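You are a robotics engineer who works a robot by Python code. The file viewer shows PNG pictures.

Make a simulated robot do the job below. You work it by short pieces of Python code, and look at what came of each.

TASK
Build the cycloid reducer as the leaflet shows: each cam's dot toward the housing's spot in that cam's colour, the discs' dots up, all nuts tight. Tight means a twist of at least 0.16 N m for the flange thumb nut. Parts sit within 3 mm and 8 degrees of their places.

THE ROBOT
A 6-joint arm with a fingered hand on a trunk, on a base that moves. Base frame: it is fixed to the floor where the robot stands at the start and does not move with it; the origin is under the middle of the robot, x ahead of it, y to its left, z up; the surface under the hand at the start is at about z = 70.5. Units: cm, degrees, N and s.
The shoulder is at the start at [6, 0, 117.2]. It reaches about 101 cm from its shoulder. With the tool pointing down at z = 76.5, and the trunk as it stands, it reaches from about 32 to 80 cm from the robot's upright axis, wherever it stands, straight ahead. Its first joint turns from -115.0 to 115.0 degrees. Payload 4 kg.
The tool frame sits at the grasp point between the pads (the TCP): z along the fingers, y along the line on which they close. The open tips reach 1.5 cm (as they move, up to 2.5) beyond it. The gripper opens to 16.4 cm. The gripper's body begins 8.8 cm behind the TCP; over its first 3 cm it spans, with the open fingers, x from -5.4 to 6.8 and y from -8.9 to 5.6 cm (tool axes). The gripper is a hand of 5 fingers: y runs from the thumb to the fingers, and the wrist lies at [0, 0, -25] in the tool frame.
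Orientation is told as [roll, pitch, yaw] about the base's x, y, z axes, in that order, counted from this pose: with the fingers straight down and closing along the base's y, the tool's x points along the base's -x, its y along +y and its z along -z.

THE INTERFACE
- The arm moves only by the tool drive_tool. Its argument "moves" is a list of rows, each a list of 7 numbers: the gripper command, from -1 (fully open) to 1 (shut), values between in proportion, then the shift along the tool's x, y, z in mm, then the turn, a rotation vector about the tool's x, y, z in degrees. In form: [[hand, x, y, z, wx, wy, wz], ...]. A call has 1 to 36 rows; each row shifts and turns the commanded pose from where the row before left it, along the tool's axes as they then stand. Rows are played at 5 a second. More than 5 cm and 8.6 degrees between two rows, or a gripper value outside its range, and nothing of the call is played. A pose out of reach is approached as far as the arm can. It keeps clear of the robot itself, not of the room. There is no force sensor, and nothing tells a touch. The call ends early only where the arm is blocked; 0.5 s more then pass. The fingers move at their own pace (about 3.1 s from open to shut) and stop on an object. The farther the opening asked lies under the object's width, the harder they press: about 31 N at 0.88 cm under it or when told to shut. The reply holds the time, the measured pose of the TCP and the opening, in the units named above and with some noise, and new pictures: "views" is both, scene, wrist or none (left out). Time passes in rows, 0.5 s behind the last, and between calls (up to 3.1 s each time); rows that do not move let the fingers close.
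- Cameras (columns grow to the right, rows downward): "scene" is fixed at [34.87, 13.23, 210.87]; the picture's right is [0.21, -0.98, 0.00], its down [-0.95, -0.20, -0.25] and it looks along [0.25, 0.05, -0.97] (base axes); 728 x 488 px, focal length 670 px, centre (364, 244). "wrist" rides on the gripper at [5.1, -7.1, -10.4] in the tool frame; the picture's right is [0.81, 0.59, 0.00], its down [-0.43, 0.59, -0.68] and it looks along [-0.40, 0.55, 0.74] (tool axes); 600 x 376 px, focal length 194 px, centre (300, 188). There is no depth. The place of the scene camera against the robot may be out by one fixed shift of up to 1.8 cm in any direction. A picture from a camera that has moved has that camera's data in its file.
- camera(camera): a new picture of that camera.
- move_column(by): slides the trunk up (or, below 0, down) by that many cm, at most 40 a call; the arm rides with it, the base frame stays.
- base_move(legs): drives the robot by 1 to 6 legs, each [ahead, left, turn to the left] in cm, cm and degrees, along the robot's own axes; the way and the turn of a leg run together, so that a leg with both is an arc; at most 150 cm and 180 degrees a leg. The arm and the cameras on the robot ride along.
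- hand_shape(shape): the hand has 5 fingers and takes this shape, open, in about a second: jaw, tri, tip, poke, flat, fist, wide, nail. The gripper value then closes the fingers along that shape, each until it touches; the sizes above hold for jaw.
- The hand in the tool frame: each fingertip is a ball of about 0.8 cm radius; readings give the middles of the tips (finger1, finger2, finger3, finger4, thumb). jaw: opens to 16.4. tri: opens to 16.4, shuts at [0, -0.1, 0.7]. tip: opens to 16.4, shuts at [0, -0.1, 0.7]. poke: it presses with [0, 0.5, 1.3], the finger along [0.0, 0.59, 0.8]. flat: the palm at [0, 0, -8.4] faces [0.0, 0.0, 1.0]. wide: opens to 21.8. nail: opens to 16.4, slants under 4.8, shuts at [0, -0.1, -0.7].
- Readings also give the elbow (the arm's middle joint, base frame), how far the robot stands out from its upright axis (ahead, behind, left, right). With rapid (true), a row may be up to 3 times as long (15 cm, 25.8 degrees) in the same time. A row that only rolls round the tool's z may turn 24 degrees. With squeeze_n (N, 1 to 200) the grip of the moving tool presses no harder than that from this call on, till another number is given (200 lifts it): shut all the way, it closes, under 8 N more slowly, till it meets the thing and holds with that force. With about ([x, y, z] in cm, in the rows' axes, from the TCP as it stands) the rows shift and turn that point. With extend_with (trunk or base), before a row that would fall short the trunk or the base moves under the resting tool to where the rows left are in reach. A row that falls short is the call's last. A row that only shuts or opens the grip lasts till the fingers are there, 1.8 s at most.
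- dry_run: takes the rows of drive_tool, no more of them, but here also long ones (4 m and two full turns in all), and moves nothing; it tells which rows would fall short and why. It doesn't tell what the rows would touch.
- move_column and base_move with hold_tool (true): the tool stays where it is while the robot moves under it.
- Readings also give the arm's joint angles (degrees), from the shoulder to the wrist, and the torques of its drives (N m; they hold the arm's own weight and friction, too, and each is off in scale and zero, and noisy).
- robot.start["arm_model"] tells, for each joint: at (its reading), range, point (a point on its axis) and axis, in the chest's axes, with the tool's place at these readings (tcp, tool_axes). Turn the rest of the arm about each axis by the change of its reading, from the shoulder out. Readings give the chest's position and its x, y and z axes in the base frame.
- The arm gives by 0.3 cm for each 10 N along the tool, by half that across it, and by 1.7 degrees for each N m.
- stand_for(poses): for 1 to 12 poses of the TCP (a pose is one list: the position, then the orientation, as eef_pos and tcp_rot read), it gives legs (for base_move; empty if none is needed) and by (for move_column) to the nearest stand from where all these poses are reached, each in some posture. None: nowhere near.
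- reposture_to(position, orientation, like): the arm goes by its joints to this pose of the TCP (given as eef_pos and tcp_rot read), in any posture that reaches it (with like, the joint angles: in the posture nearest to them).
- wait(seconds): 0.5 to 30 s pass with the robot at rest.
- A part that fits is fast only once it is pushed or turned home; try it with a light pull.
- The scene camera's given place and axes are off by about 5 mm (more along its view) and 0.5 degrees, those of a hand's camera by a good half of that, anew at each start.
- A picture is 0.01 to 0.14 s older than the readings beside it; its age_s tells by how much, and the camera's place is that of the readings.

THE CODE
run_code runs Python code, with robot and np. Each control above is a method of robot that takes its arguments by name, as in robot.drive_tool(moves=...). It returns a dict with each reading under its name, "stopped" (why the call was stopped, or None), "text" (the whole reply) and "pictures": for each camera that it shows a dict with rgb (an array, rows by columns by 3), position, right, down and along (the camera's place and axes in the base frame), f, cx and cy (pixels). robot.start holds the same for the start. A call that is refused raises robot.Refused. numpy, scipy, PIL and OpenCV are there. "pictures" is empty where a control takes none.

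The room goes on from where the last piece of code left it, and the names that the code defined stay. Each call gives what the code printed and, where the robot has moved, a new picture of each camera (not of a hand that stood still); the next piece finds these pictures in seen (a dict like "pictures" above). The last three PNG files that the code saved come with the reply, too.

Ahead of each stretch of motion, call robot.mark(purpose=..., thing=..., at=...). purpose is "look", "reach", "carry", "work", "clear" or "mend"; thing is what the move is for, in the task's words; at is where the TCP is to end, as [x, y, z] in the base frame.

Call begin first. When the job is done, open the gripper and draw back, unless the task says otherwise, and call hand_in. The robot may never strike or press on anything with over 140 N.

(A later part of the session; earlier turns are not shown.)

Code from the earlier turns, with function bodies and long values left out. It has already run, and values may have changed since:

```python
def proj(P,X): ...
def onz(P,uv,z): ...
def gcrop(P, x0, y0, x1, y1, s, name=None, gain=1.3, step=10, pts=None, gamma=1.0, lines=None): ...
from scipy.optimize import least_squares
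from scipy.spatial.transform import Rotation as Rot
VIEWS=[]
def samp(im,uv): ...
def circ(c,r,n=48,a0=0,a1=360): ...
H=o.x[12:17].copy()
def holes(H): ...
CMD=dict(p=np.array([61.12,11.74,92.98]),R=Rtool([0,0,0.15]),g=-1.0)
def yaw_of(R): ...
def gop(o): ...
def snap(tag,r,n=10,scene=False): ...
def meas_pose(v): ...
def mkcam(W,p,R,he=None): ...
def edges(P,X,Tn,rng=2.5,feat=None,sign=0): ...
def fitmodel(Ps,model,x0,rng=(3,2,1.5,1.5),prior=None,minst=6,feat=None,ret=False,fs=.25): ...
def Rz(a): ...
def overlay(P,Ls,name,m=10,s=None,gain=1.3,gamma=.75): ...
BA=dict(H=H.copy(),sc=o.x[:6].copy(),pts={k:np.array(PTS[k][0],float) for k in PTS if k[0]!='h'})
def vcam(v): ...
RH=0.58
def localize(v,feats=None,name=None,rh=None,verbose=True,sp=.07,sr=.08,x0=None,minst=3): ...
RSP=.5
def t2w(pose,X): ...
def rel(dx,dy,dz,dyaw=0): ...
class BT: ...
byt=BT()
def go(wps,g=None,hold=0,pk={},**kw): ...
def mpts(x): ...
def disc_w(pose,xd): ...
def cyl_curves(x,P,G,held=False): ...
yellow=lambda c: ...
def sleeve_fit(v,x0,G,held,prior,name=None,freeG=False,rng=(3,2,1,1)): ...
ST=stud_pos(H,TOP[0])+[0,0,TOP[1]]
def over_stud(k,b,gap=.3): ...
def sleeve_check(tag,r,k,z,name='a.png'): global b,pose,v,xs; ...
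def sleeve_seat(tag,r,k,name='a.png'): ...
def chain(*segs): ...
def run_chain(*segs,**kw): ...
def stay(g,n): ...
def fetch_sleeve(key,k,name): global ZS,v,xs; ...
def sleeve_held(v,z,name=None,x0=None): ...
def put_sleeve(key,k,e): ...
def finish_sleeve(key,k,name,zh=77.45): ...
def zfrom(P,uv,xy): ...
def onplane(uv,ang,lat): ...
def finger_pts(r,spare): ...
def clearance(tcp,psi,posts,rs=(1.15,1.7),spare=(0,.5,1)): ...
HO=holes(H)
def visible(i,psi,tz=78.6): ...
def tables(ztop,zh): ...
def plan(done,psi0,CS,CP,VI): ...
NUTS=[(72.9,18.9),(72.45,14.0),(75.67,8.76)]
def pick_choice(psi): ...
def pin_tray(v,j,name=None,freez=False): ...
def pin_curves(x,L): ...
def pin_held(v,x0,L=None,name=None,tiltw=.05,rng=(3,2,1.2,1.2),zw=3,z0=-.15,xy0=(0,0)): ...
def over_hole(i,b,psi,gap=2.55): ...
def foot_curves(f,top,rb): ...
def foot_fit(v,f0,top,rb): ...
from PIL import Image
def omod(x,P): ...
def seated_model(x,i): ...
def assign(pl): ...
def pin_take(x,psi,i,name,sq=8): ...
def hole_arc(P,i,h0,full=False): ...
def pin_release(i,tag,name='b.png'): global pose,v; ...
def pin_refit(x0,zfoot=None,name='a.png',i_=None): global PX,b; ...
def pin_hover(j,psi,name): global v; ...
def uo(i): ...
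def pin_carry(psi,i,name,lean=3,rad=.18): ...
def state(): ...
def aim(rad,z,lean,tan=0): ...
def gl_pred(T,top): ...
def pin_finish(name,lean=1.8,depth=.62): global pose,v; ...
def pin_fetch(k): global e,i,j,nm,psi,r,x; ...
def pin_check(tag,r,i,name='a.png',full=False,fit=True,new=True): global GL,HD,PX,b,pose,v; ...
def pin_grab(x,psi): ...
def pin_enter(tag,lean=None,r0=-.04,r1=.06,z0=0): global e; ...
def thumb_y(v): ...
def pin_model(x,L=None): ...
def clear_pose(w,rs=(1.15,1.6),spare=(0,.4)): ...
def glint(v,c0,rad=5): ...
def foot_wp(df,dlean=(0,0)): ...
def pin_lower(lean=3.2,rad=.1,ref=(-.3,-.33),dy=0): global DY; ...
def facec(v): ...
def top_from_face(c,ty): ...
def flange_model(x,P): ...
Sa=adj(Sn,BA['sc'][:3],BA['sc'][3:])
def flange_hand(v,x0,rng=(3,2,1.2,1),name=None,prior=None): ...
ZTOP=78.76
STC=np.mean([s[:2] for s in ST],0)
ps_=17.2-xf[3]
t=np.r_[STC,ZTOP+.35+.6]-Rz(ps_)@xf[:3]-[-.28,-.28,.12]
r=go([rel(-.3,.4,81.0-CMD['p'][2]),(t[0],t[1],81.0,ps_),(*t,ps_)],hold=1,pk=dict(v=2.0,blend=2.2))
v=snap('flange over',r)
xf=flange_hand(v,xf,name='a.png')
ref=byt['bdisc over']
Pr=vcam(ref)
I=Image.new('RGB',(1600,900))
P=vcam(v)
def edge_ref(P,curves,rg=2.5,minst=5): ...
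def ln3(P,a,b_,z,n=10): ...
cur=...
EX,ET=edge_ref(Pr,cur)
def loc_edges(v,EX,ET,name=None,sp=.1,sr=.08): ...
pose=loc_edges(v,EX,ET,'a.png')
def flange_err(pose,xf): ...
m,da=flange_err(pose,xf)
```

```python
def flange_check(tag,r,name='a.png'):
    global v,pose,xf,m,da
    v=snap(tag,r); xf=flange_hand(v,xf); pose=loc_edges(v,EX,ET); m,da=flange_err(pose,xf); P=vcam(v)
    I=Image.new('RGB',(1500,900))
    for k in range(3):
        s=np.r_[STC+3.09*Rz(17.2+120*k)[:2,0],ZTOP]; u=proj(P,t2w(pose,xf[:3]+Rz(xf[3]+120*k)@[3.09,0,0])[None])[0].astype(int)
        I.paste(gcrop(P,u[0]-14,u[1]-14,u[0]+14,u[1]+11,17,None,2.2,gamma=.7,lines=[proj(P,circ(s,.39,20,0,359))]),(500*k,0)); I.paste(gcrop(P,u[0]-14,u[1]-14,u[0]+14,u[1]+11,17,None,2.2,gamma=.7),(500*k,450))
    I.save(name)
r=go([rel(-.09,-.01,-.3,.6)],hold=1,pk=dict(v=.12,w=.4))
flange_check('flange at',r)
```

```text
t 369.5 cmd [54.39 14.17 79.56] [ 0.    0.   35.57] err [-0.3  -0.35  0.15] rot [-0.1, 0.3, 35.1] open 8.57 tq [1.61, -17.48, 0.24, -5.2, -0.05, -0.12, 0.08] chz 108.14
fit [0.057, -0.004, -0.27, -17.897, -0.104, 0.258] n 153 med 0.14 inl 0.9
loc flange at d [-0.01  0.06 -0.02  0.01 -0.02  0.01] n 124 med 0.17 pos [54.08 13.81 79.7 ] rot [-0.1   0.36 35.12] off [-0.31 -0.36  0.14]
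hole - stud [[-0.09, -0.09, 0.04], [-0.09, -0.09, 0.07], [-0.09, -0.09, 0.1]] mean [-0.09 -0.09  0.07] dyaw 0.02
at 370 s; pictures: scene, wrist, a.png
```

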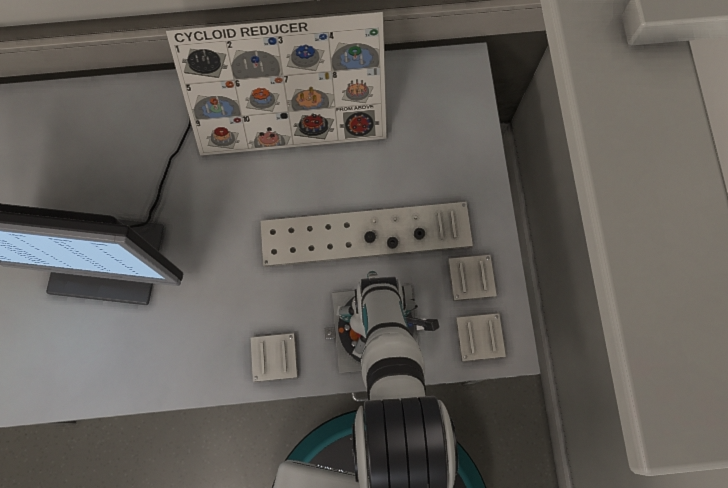

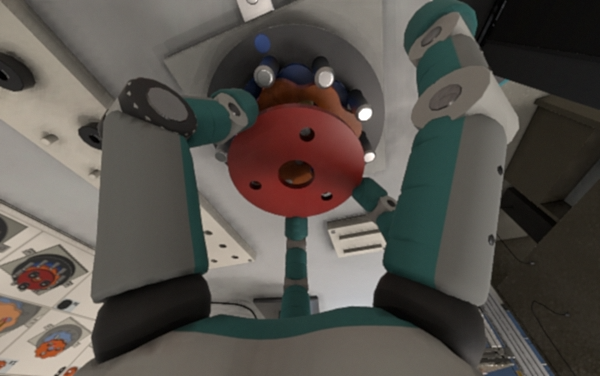

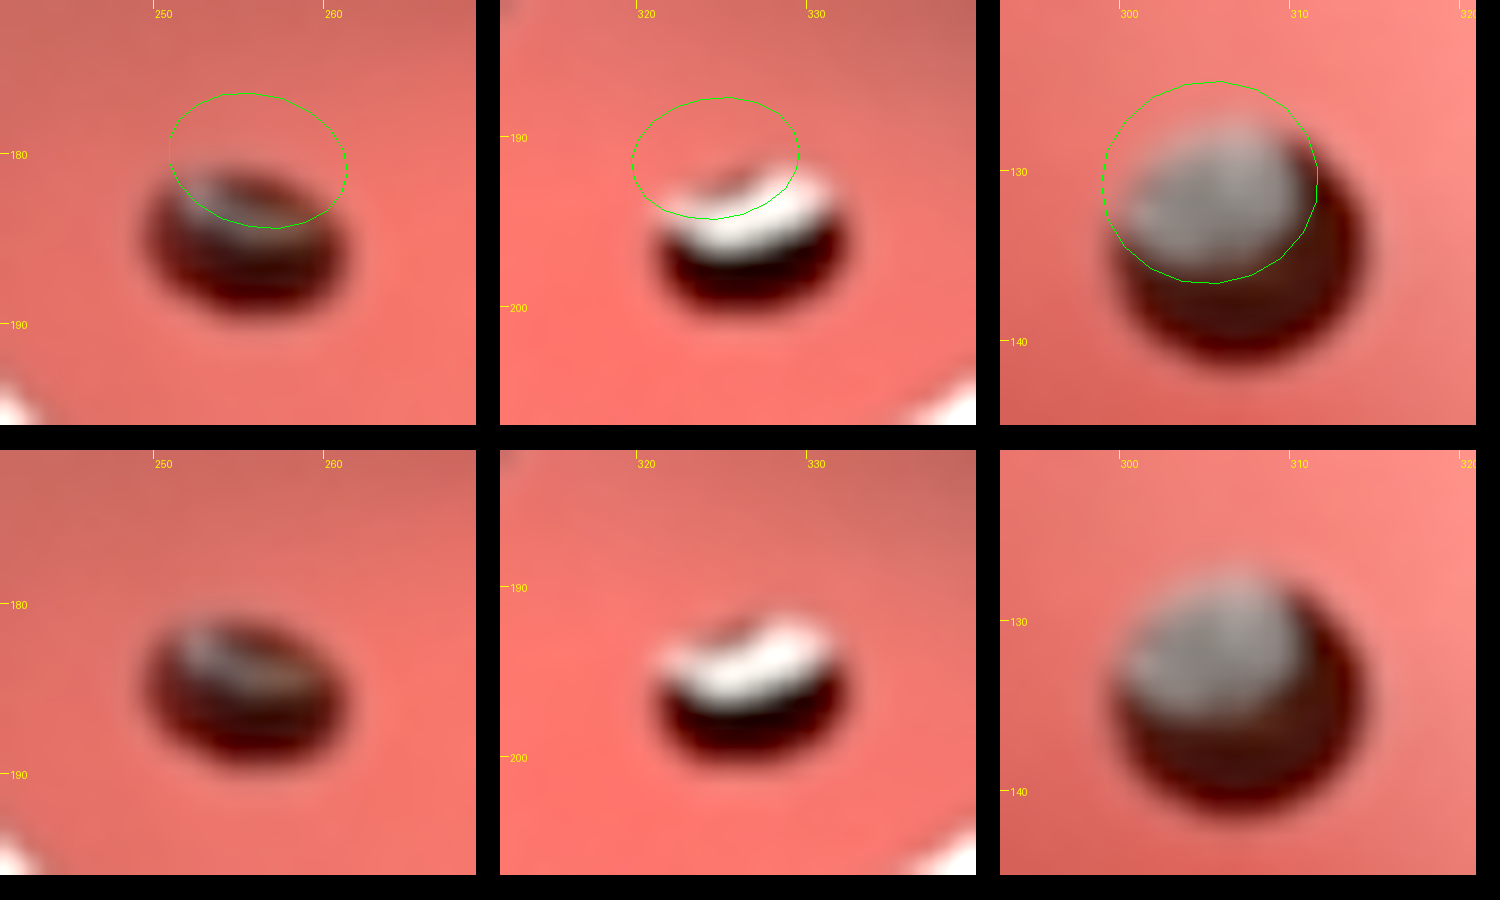

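```python
r=go([rel(.07,.08,-.04),rel(.12,.13,-.22)],hold=1,pk=dict(v=.05,blend=.02))
flange_check('flange in',r)
```

```text
t 371.6 cmd [54.51 14.3  79.34] [ 0.    0.   35.57] err [-0.34 -0.34  0.28] rot [-0.1, 0.3, 35.1] open 8.59 tq [0.89, -17.17, -0.04, -4.92, 0.02, -0.06, 0.09] chz 108.14
fit [-0.008, -0.039, -0.228, -17.267, -0.078, -0.1] n 152 med 0.15 inl 0.84
loc flange in d [-0.03  0.02  0.01 -0.02 -0.02 -0.03] n 110 med 0.14 pos [54.18 13.96 79.56] rot [-0.14  0.29 35.14] off [-0.33 -0.34  0.22]
hole - stud [[-0.02, 0.04, -0.04], [-0.03, -0.03, -0.04], [0.03, -0.01, -0.02]] mean [-0.01  0.   -0.03] dyaw 0.67
at 372 s; pictures: scene, wrist, a.png
```

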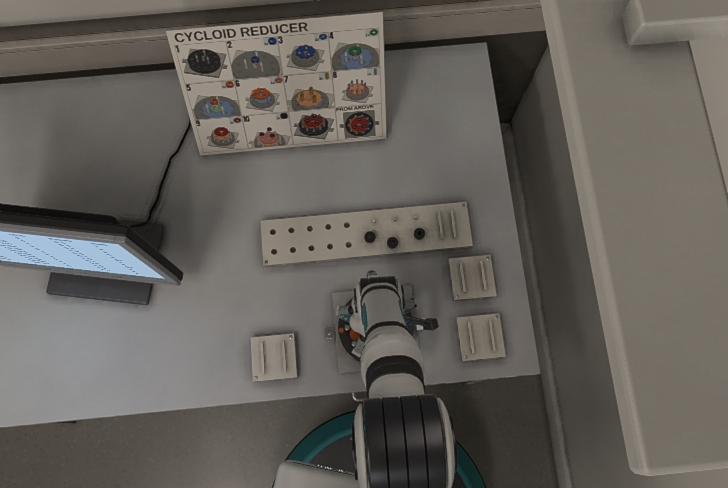

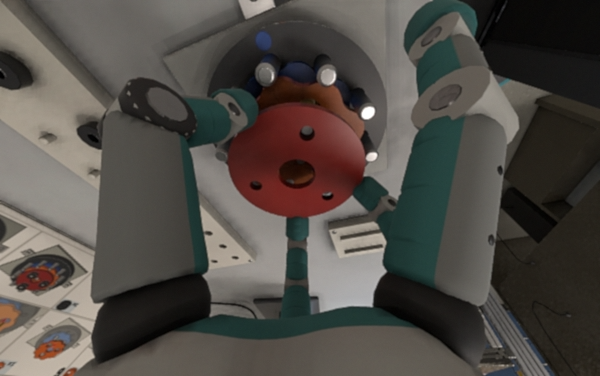

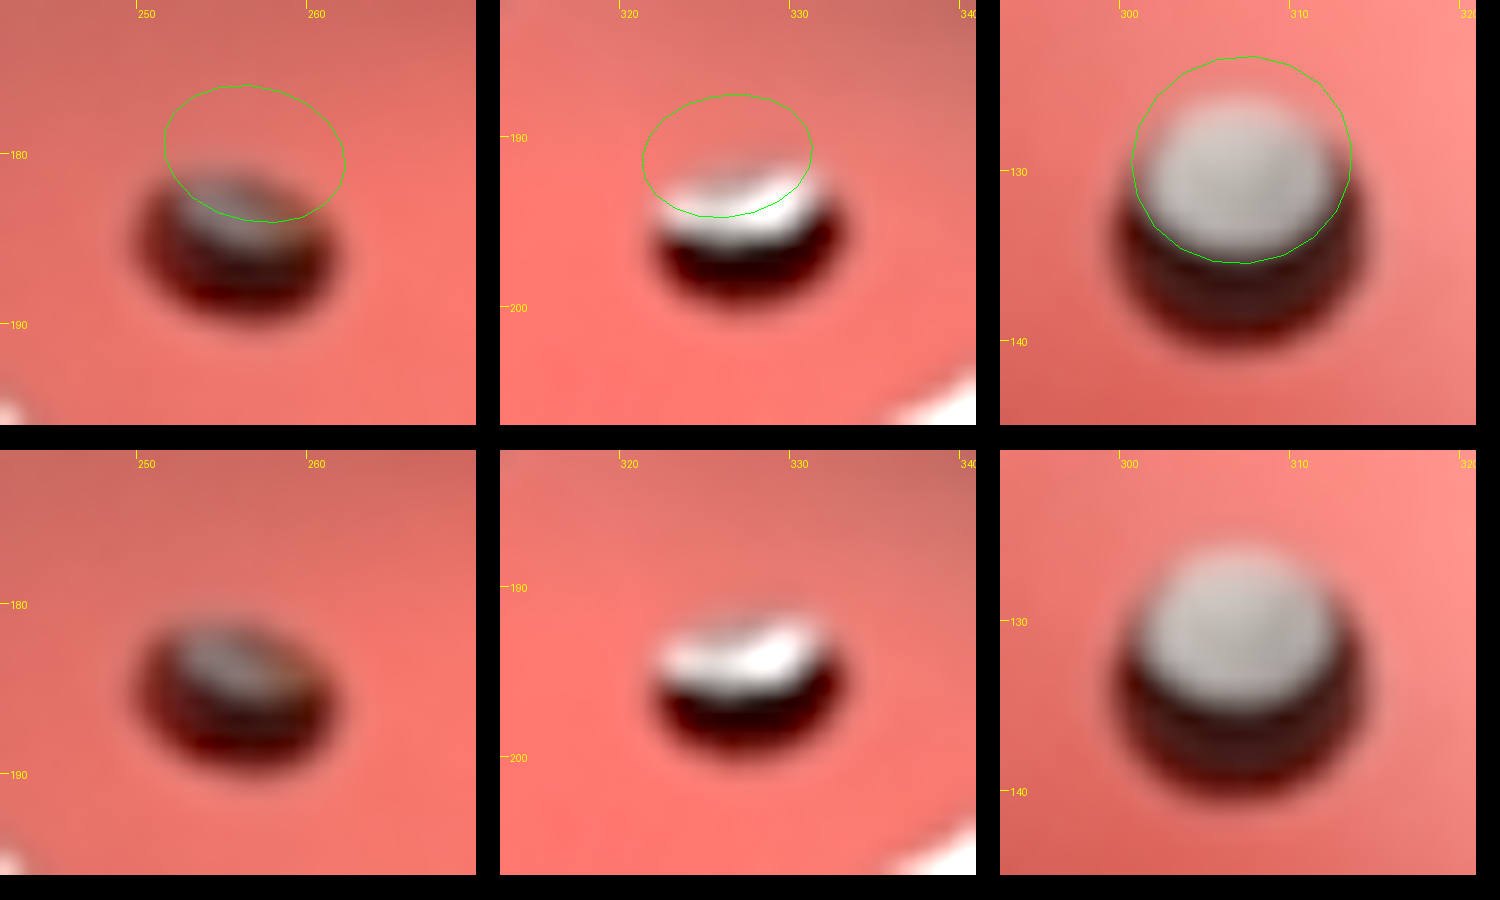

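```python
r=go([rel(-.01,-.02,-.08,-.6),rel(-.02,-.03,-.22,-.7)],hold=1,pk=dict(v=.06,w=.3,blend=.02))
flange_check('flange in2',r)
```

```text
t 373.4 cmd [54.49 14.27 79.12] [ 0.    0.   34.87] err [-0.33 -0.43  0.07] rot [-0.1, 0.4, 34.7] open 8.59 tq [2.08, -16.91, 0.5, -5.45, 0.07, -0.19, 0.05] chz 108.14
fit [0.032, -0.03, -0.253, -17.652, 0.059, -0.24] n 149 med 0.16 inl 0.89
loc flange in2 d [ 0.01  0.11  0.13 -0.03 -0.03 -0.  ] n 107 med 0.13 pos [54.18 13.99 79.33] rot [-0.13  0.37 34.65] off [-0.32 -0.28  0.21]
hole - stud [[0.01, 0.05, -0.28], [0.02, 0.07, -0.28], [-0.0, 0.06, -0.27]] mean [ 0.01  0.06 -0.28] dyaw -0.2
at 373 s; pictures: scene, wrist, a.png
```

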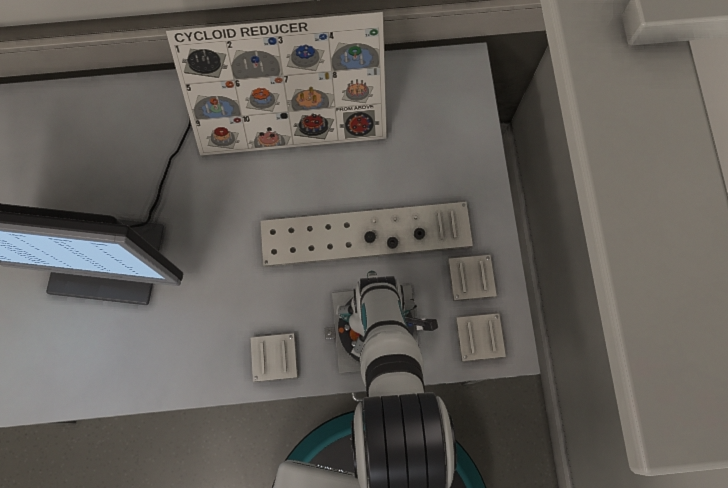

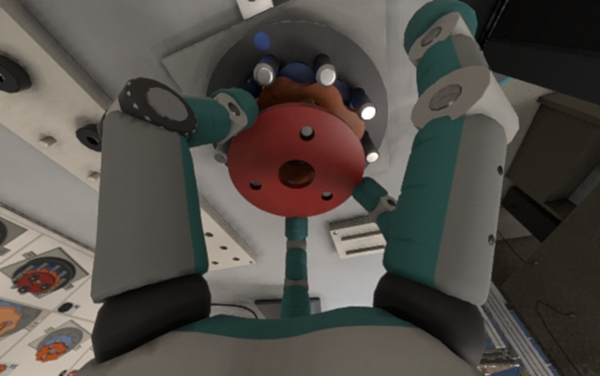

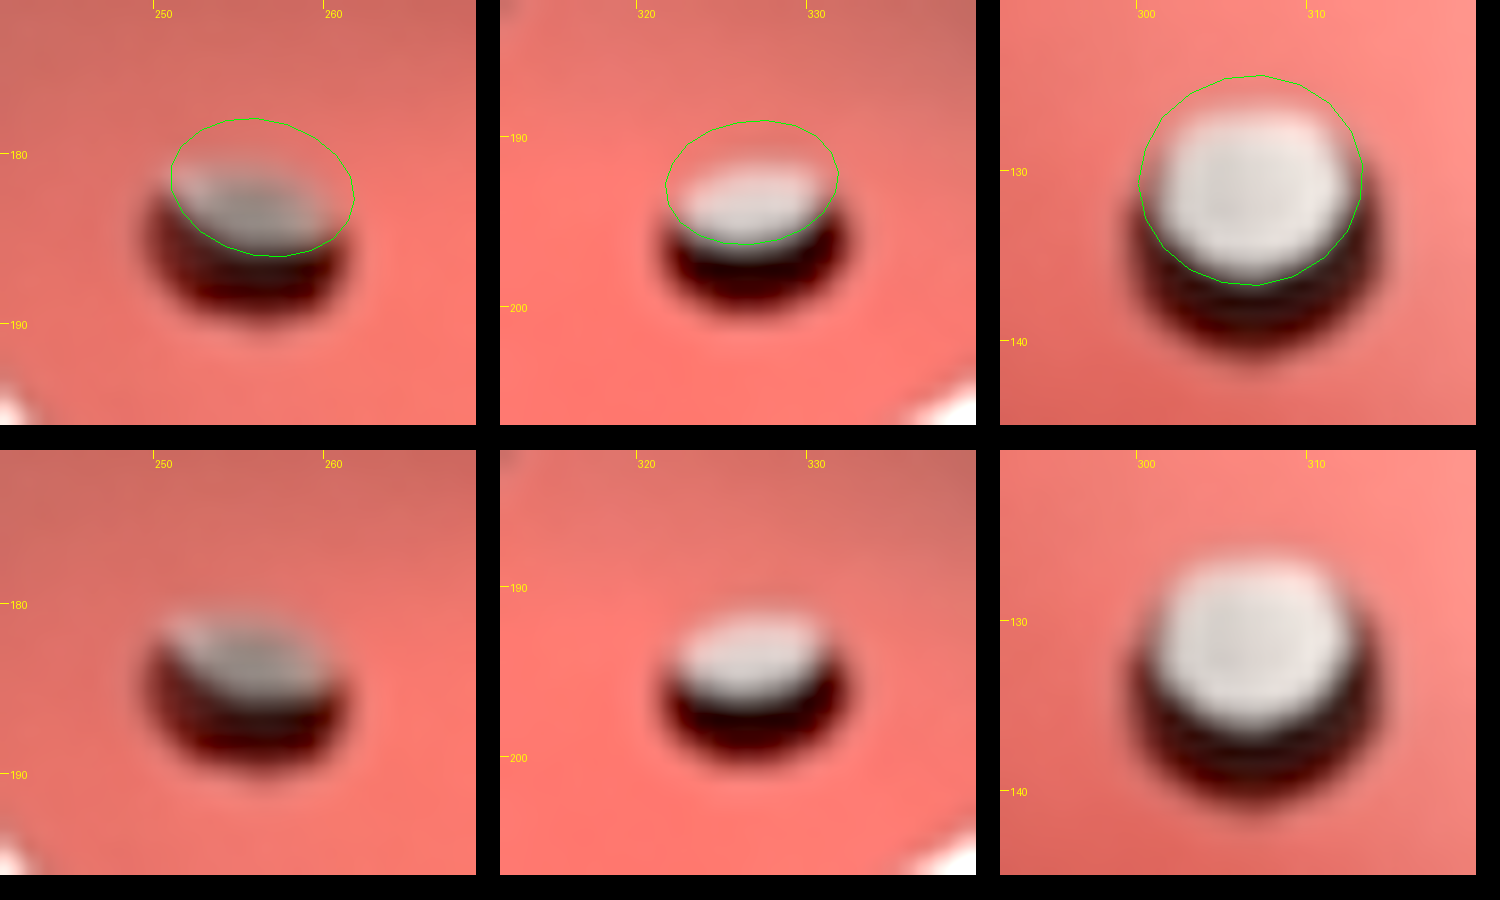

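```python
r=go([rel(0,-.04,-.3,.1),rel(0,-.04,-1.75,.1)],hold=1,pk=dict(v=.28,blend=.1))
flange_check('flange down',r)
```

```text
t 375.4 cmd [54.49 14.23 77.37] [ 0.    0.   34.97] err [-0.33 -0.23  0.03] rot [0.0, 0.5, 34.7] open 8.59 tq [1.2, -18.12, 0.32, -4.35, -0.1, -0.04, 0.11] chz 108.15
fit [0.015, -0.047, -0.191, -18.241, -0.197, -0.317] n 120 med 0.16 inl 0.87
loc flange down d [ 0.    0.06  0.04 -0.04 -0.01 -0.07] n 100 med 0.16 pos [54.16 13.99 77.47] rot [-0.11  0.51 34.58] off [-0.33 -0.24  0.1 ]
hole - stud [[0.0, -0.01, -2.09], [0.02, 0.07, -2.1], [-0.06, 0.05, -2.06]] mean [-0.01  0.04 -2.08] dyaw -0.86
at 375 s; pictures: scene, wrist, a.png
```

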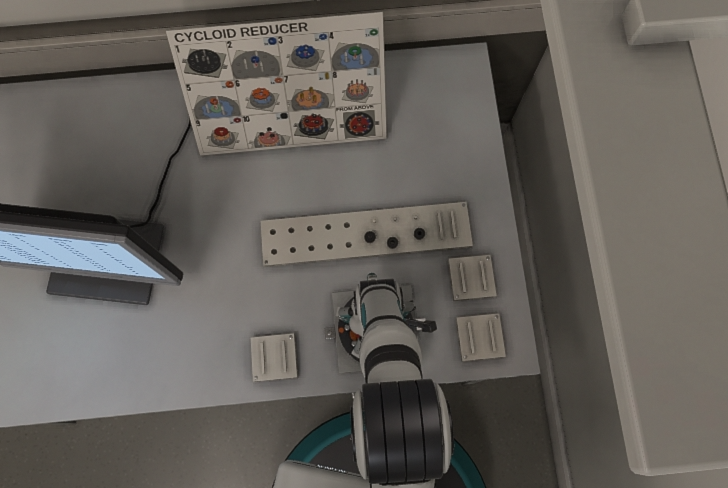

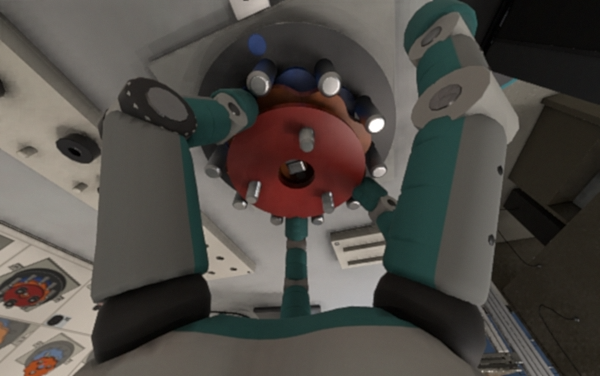

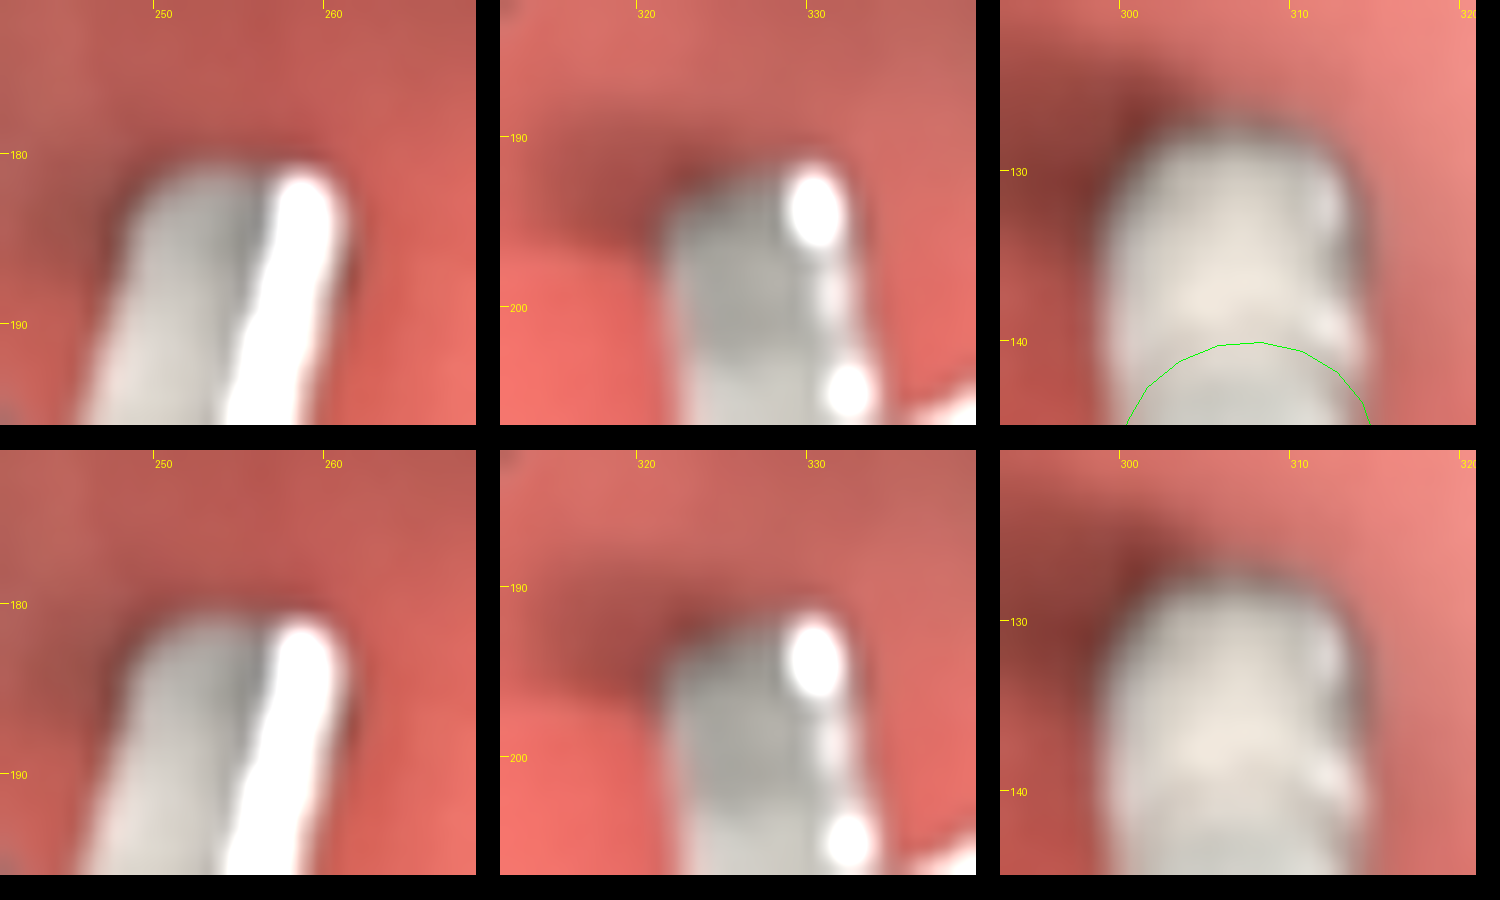

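```python
robot.mark(purpose='clear',thing='flange',at=[STC[0],STC[1],77.6])
r=go([rel(0,0,-.05)],g=gop(10.2),hold=1,pk=dict(v=.3))
flange_check('flange rel',r,'b.png')
I=Image.new('RGB',(1600,1000))
I.paste(gcrop(byt['ring pin 9 in']['W'],70,0,170,130,6,None,3,gamma=.7),(0,0))
I.paste(gcrop(byt['ring pin 10 in']['W'],50,25,140,105,6,None,3,gamma=.7),(610,0))
I.paste(gcrop(byt['flange rel']['W'],40,120,120,180,7,None,3,gamma=.7),(610,500))
I.paste(gcrop(byt['flange low']['W'],220,235,300,305,5,None,3,gamma=.7),(1180,0))
I.paste(gcrop(byt['flange hover']['S'],355,210,435,255,5,None,2,gamma=.7),(1180,400))
I.save('a.png')
```

```text
t 377.2 cmd [54.49 14.23 77.32] [ 0.    0.   34.97] err [-0.29 -0.31  0.08] rot [-0.1, 0.4, 34.7] open 10.23 tq [2.05, -17.01, -0.24, -5.33, 0.1, -0.01, 0.09] chz 108.14
fit [-0.045, 0.047, -0.151, -18.031, -0.142, -0.193] n 122 med 0.17 inl 0.88
loc flange rel d [-0.    0.03  0.03 -0.01 -0.   -0.09] n 96 med 0.12 pos [54.27 13.94 77.44] rot [-0.16  0.42 34.59] off [-0.22 -0.29  0.12]
hole - stud [[0.01, -0.01, -2.08], [0.02, 0.05, -2.08], [-0.04, 0.03, -2.05]] mean [-0.    0.02 -2.07] dyaw -0.63
at 377 s; pictures: scene, wrist, b.png, a.png
```

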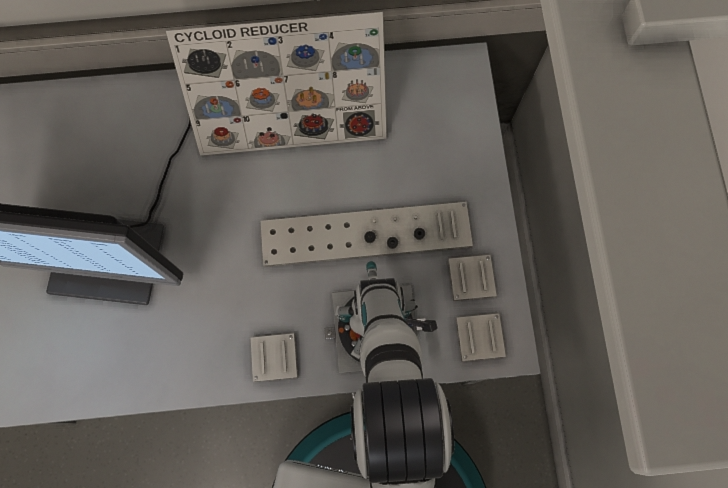

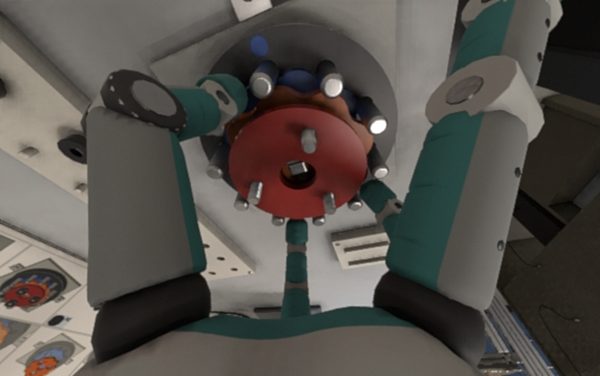

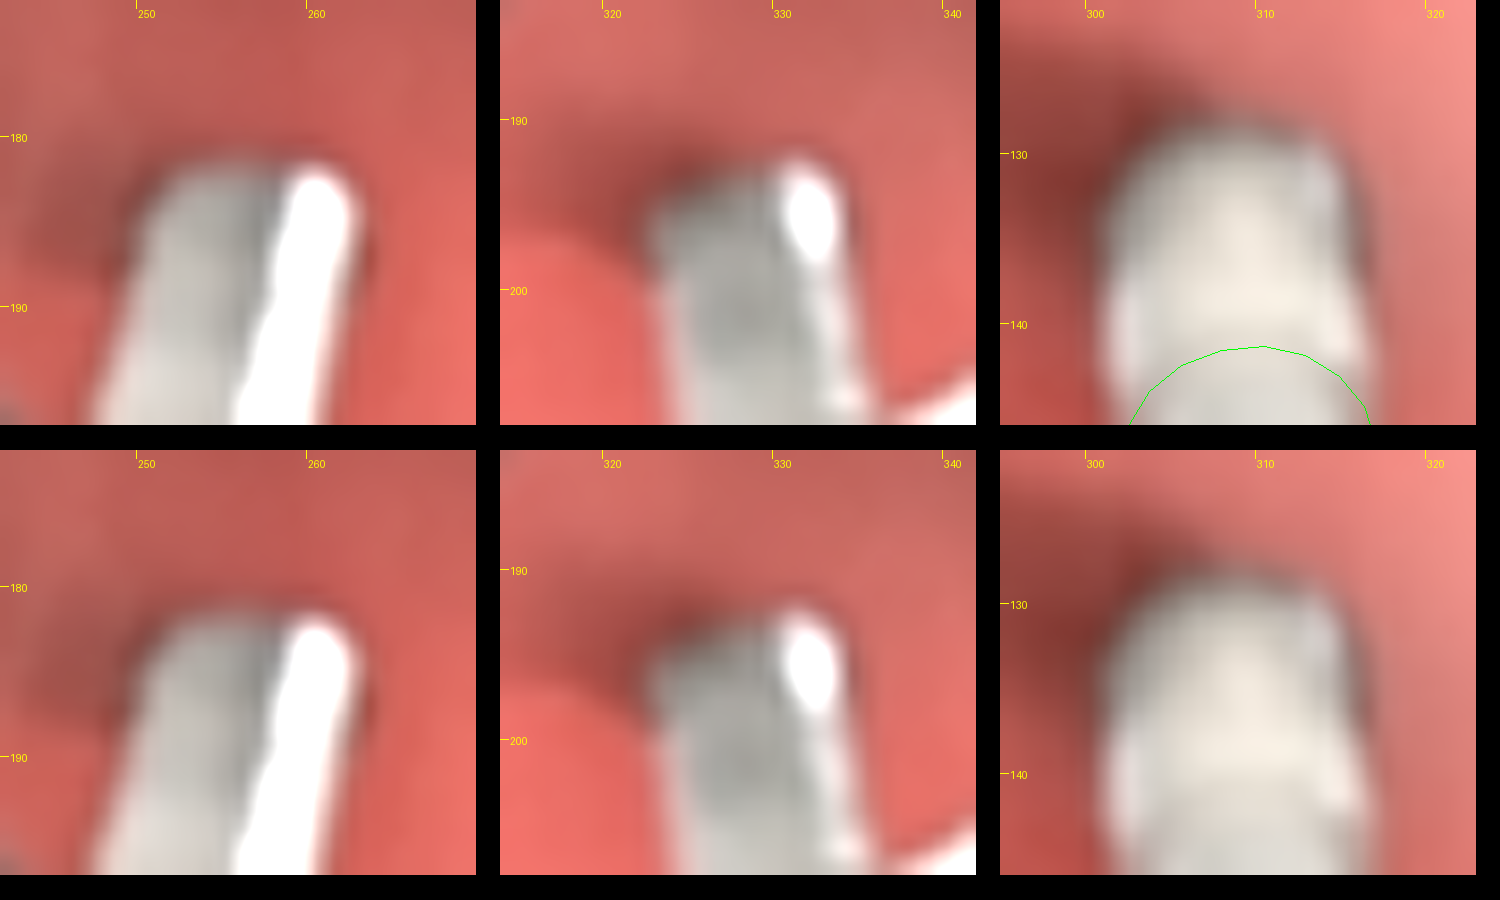

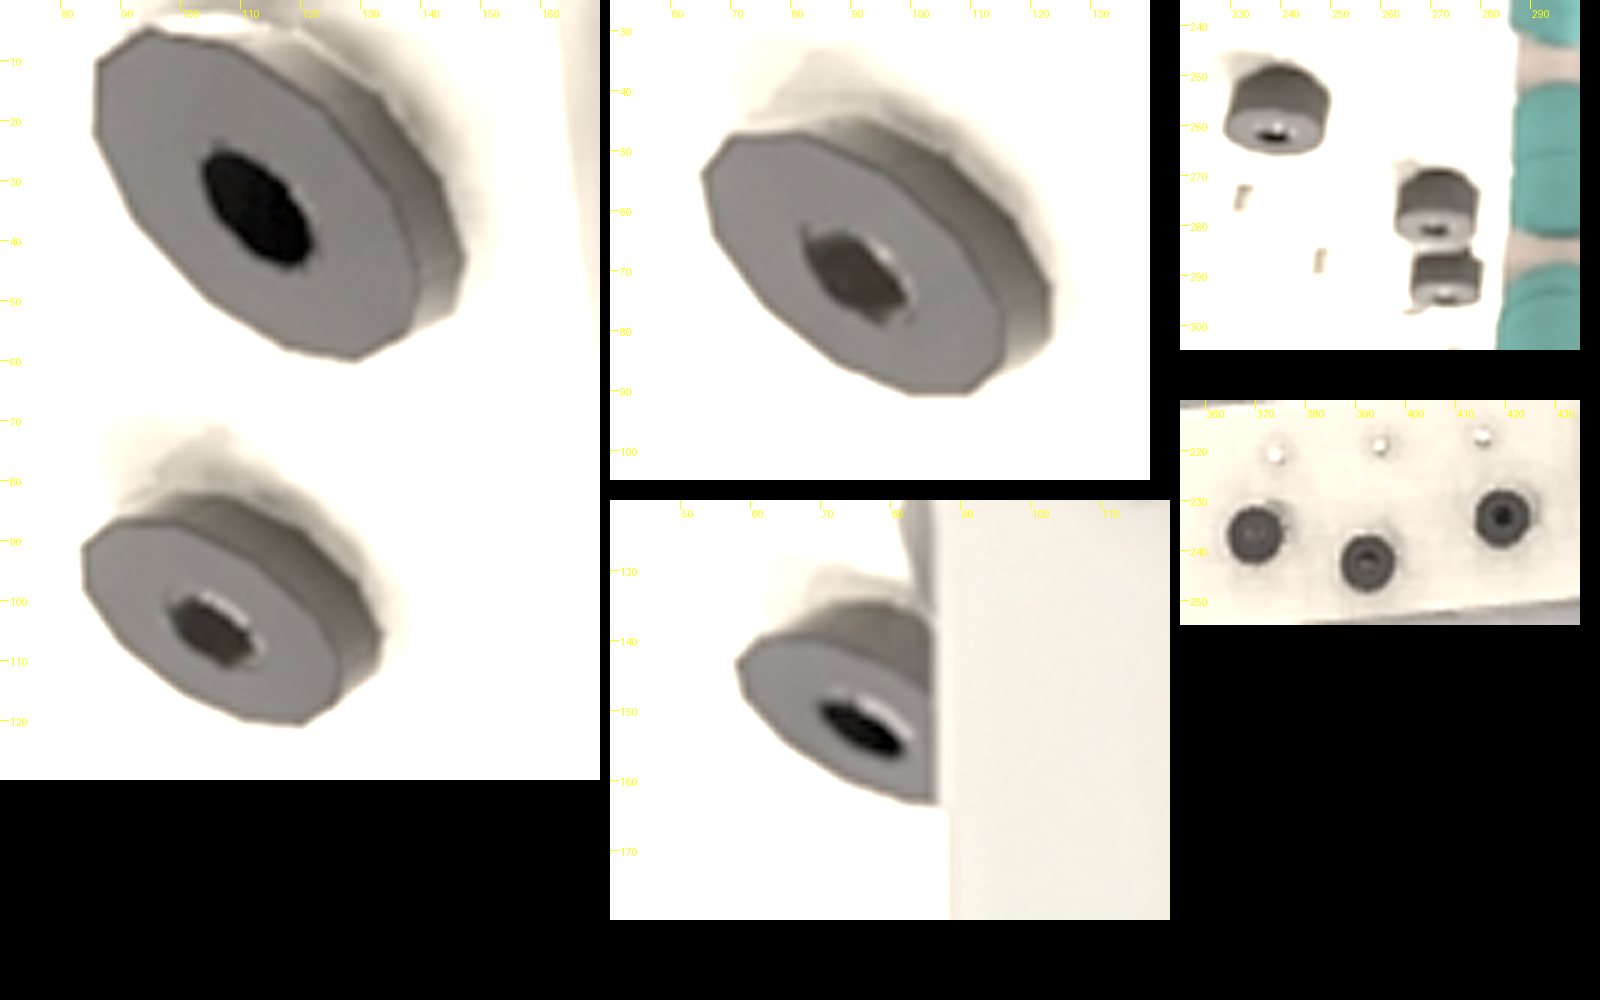

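```python
def poly(c,R_,a,n=12,m=3,sel=None):
    out=[]
    for k in range(n):
        mid=a+360/n*(k+.5)
        if sel is not None and not sel(mid): continue
        p,q=c+R_*Rz(a+360/n*k)[:,0],c+R_*Rz(a+360/n*(k+1))[:,0]; out.append(p+(q-p)*np.linspace(.2,.8,m)[:,None])
    return out
def nut_curves(c,a,R_,h,rb,P,a_sel=None):
    d=P['position']-c; az=np.degrees(np.arctan2(d[1],d[0])); a_sel=a if a_sel is None else a_sel
    near=[k for k in range(12) if np.cos(np.radians(a_sel+30*(k+.5)-az))>.55]
    T_=poly(c,R_,a); B_=poly(c-[0,0,h],R_,a)
    return T_+[B_[k] for k in near]+[circ(c,rb,16)]
NF=[]
tg=['ring pin 9 in','ring pin 9 over','ring pin 9 at','ring pin 10 in','ring pin 10 over','flange low','flange hover','ring pin 8 over','ring pin 8 at','ring pin 7 at']
for n_,(x_,y_) in enumerate(NUTS):
    c=np.array([x_,y_,73.6]); Pn=[]
    for t in tg:
        P=vcam(byt[t]); u=proj(P,c[None])[0]
        if 25<u[0]<575 and 22<u[1]<350:
            px=samp(P['rgbf'],proj(P,circ(c,.85,8)))
            if np.median(px.max(1))<60: Pn.append(P)
    best=None
    for a0 in (0,10,20):
        cs=dict(); 
        def m(x,P):
            key=id(P)
            if key not in cs: 
                d=P['position']-c; az=np.degrees(np.arctan2(d[1],d[0])); cs[key]=[k for k in range(12) if np.cos(np.radians(a0+30*(k+.5)-az))>.55]
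            B_=poly(x[:3]-[0,0,x[5]],x[4],x[3]); return poly(x[:3],x[4],x[3])+[B_[k] for k in cs[key]]+[circ(x[:3],x[6],16)]
        x=fitmodel(Pn+[Sa],m,[x_,y_,73.6,a0,1.25,1.3,.42],rng=(5,3,2,1.2),minst=4)
    NF.append(x); print(n_,len(Pn))
    overlay(Pn[0],m(x,Pn[0]),'abc'[n_]+'.png',gain=2.5,s=8)
```

```text
fit [72.847, 18.971, 73.625, 5.369, 1.22, 0.98, 0.379] n 577 med 0.31 inl 0.73
fit [72.846, 18.975, 73.622, 14.66, 1.216, 0.985, 0.377] n 595 med 0.28 inl 0.75
fit [72.843, 18.972, 73.625, 14.696, 1.217, 0.98, 0.377] n 602 med 0.28 inl 0.74
0 10
fit [72.599, 14.005, 73.642, 11.696, 1.22, 0.981, 0.408] n 482 med 0.3 inl 0.73
fit [72.604, 14.012, 73.633, 11.712, 1.219, 0.999, 0.409] n 488 med 0.31 inl 0.73
fit [72.597, 14.001, 73.648, 12.927, 1.222, 0.986, 0.408] n 494 med 0.33 inl 0.73
1 8
fit [75.759, 8.756, 73.66, -4.885, 1.196, 1.122, 0.33] n 158 med 0.22 inl 0.78
fit [75.771, 8.758, 73.644, 10.228, 1.198, 0.997, 0.183] n 151 med 0.22 inl 0.76
fit [75.755, 8.754, 73.662, 22.148, 1.19, 1.073, 0.328] n 165 med 0.25 inl 0.75
2 2
at 377 s; pictures: a.png, b.png, c.png
```

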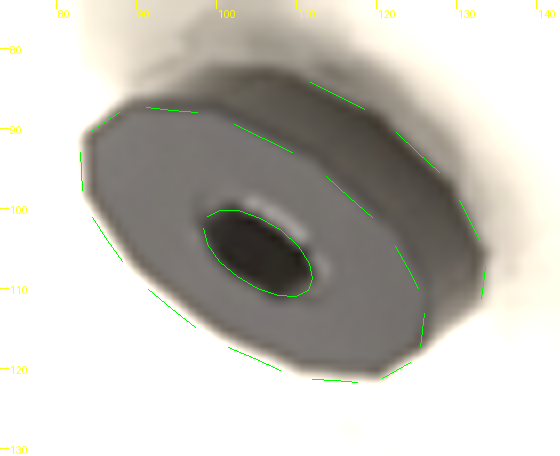

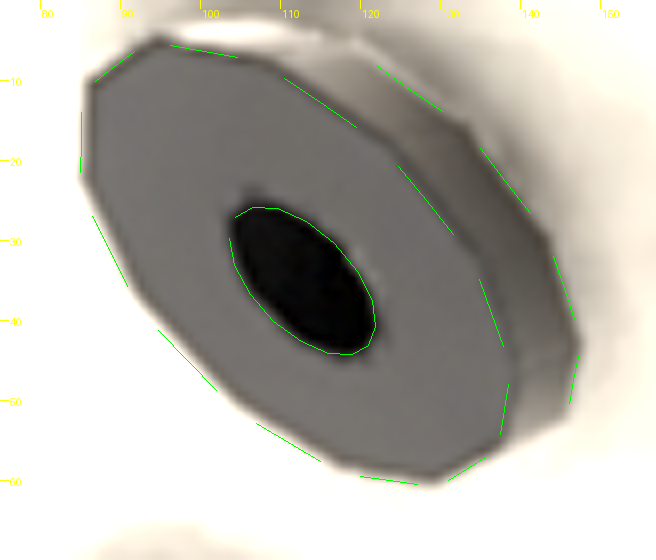

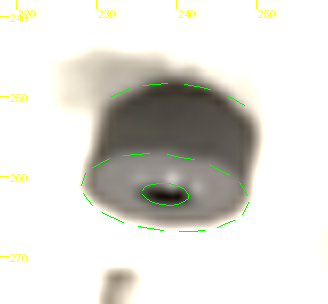

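```python
c=[]
for w in VIEWS:
    P=vcam(w)
    for n_ in range(3):
        X=NF[n_][:3]; d=X-P['position']; u=proj(P,X[None])[0]; ang=np.degrees(np.arctan2(np.hypot(*d[:2]),-d[2]))
        if 20<u[0]<580 and 20<u[1]<355 and ang>52 and d@P['along']>0:
            px=samp(P['rgbf'],proj(P,circ(X,.85,8)))
            if np.median(px.max(1))<55 and np.ptp(np.median(px,0))<7: c.append((-ang+np.linalg.norm(d)*.8,w['tag'],n_,ang,np.linalg.norm(d)))
c.sort(); I=Image.new('RGB',(1600,1000))
for k,(_,t,n_,ang,d) in enumerate(c[:20]):
    P=vcam(byt[t]); u=proj(P,NF[n_][None,:3]-[0,0,.7])[0].astype(int); I.paste(gcrop(P,max(u[0]-22,0),u[1]-17,u[0]+22,u[1]+17,7,None,1.8,gamma=.7),(320*(k%5),250*(k//5))); print(k,t,n_,round(ang),round(d))
I.save('a.png')
I=Image.new('RGB',(1500,700)); w=byt['pin2 lift']; I.paste(gcrop(w['W'],490,130,590,270,5,None,1.6,gamma=.8),(0,0)); I.paste(gcrop(byt['pin2 hover']['W'],500,130,600,280,5,None,1.6,gamma=.8),(500,0)); I.paste(gcrop(byt['flange hover']['S'],245,105,345,155,5,None,1.4,gamma=.8),(1000,0)); I.save('b.png')
```

```text
0 flange low 1 68 29
1 flange low 2 65 25
2 nail down2 1 65 26
3 nail down 1 65 26
4 spacer released 1 67 29
5 spacer seated 1 67 29
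6 spacer released 2 70 32
7 spacer seated 2 70 32
8 slide post 2 68 30
9 flange lift 1 66 29
10 bcam pressed 0 61 24
11 bcam seated 0 61 24
12 slide pre 2 67 32
13 flange lift 2 62 25
14 bdisc released 1 60 23
15 flange hover 1 65 30
16 bdisc on 1 60 23
17 spacer on shaft 2 68 33
18 spacer on shaft 1 65 29
19 nail hover 0 63 28
at 377 s; pictures: a.png, b.png
```

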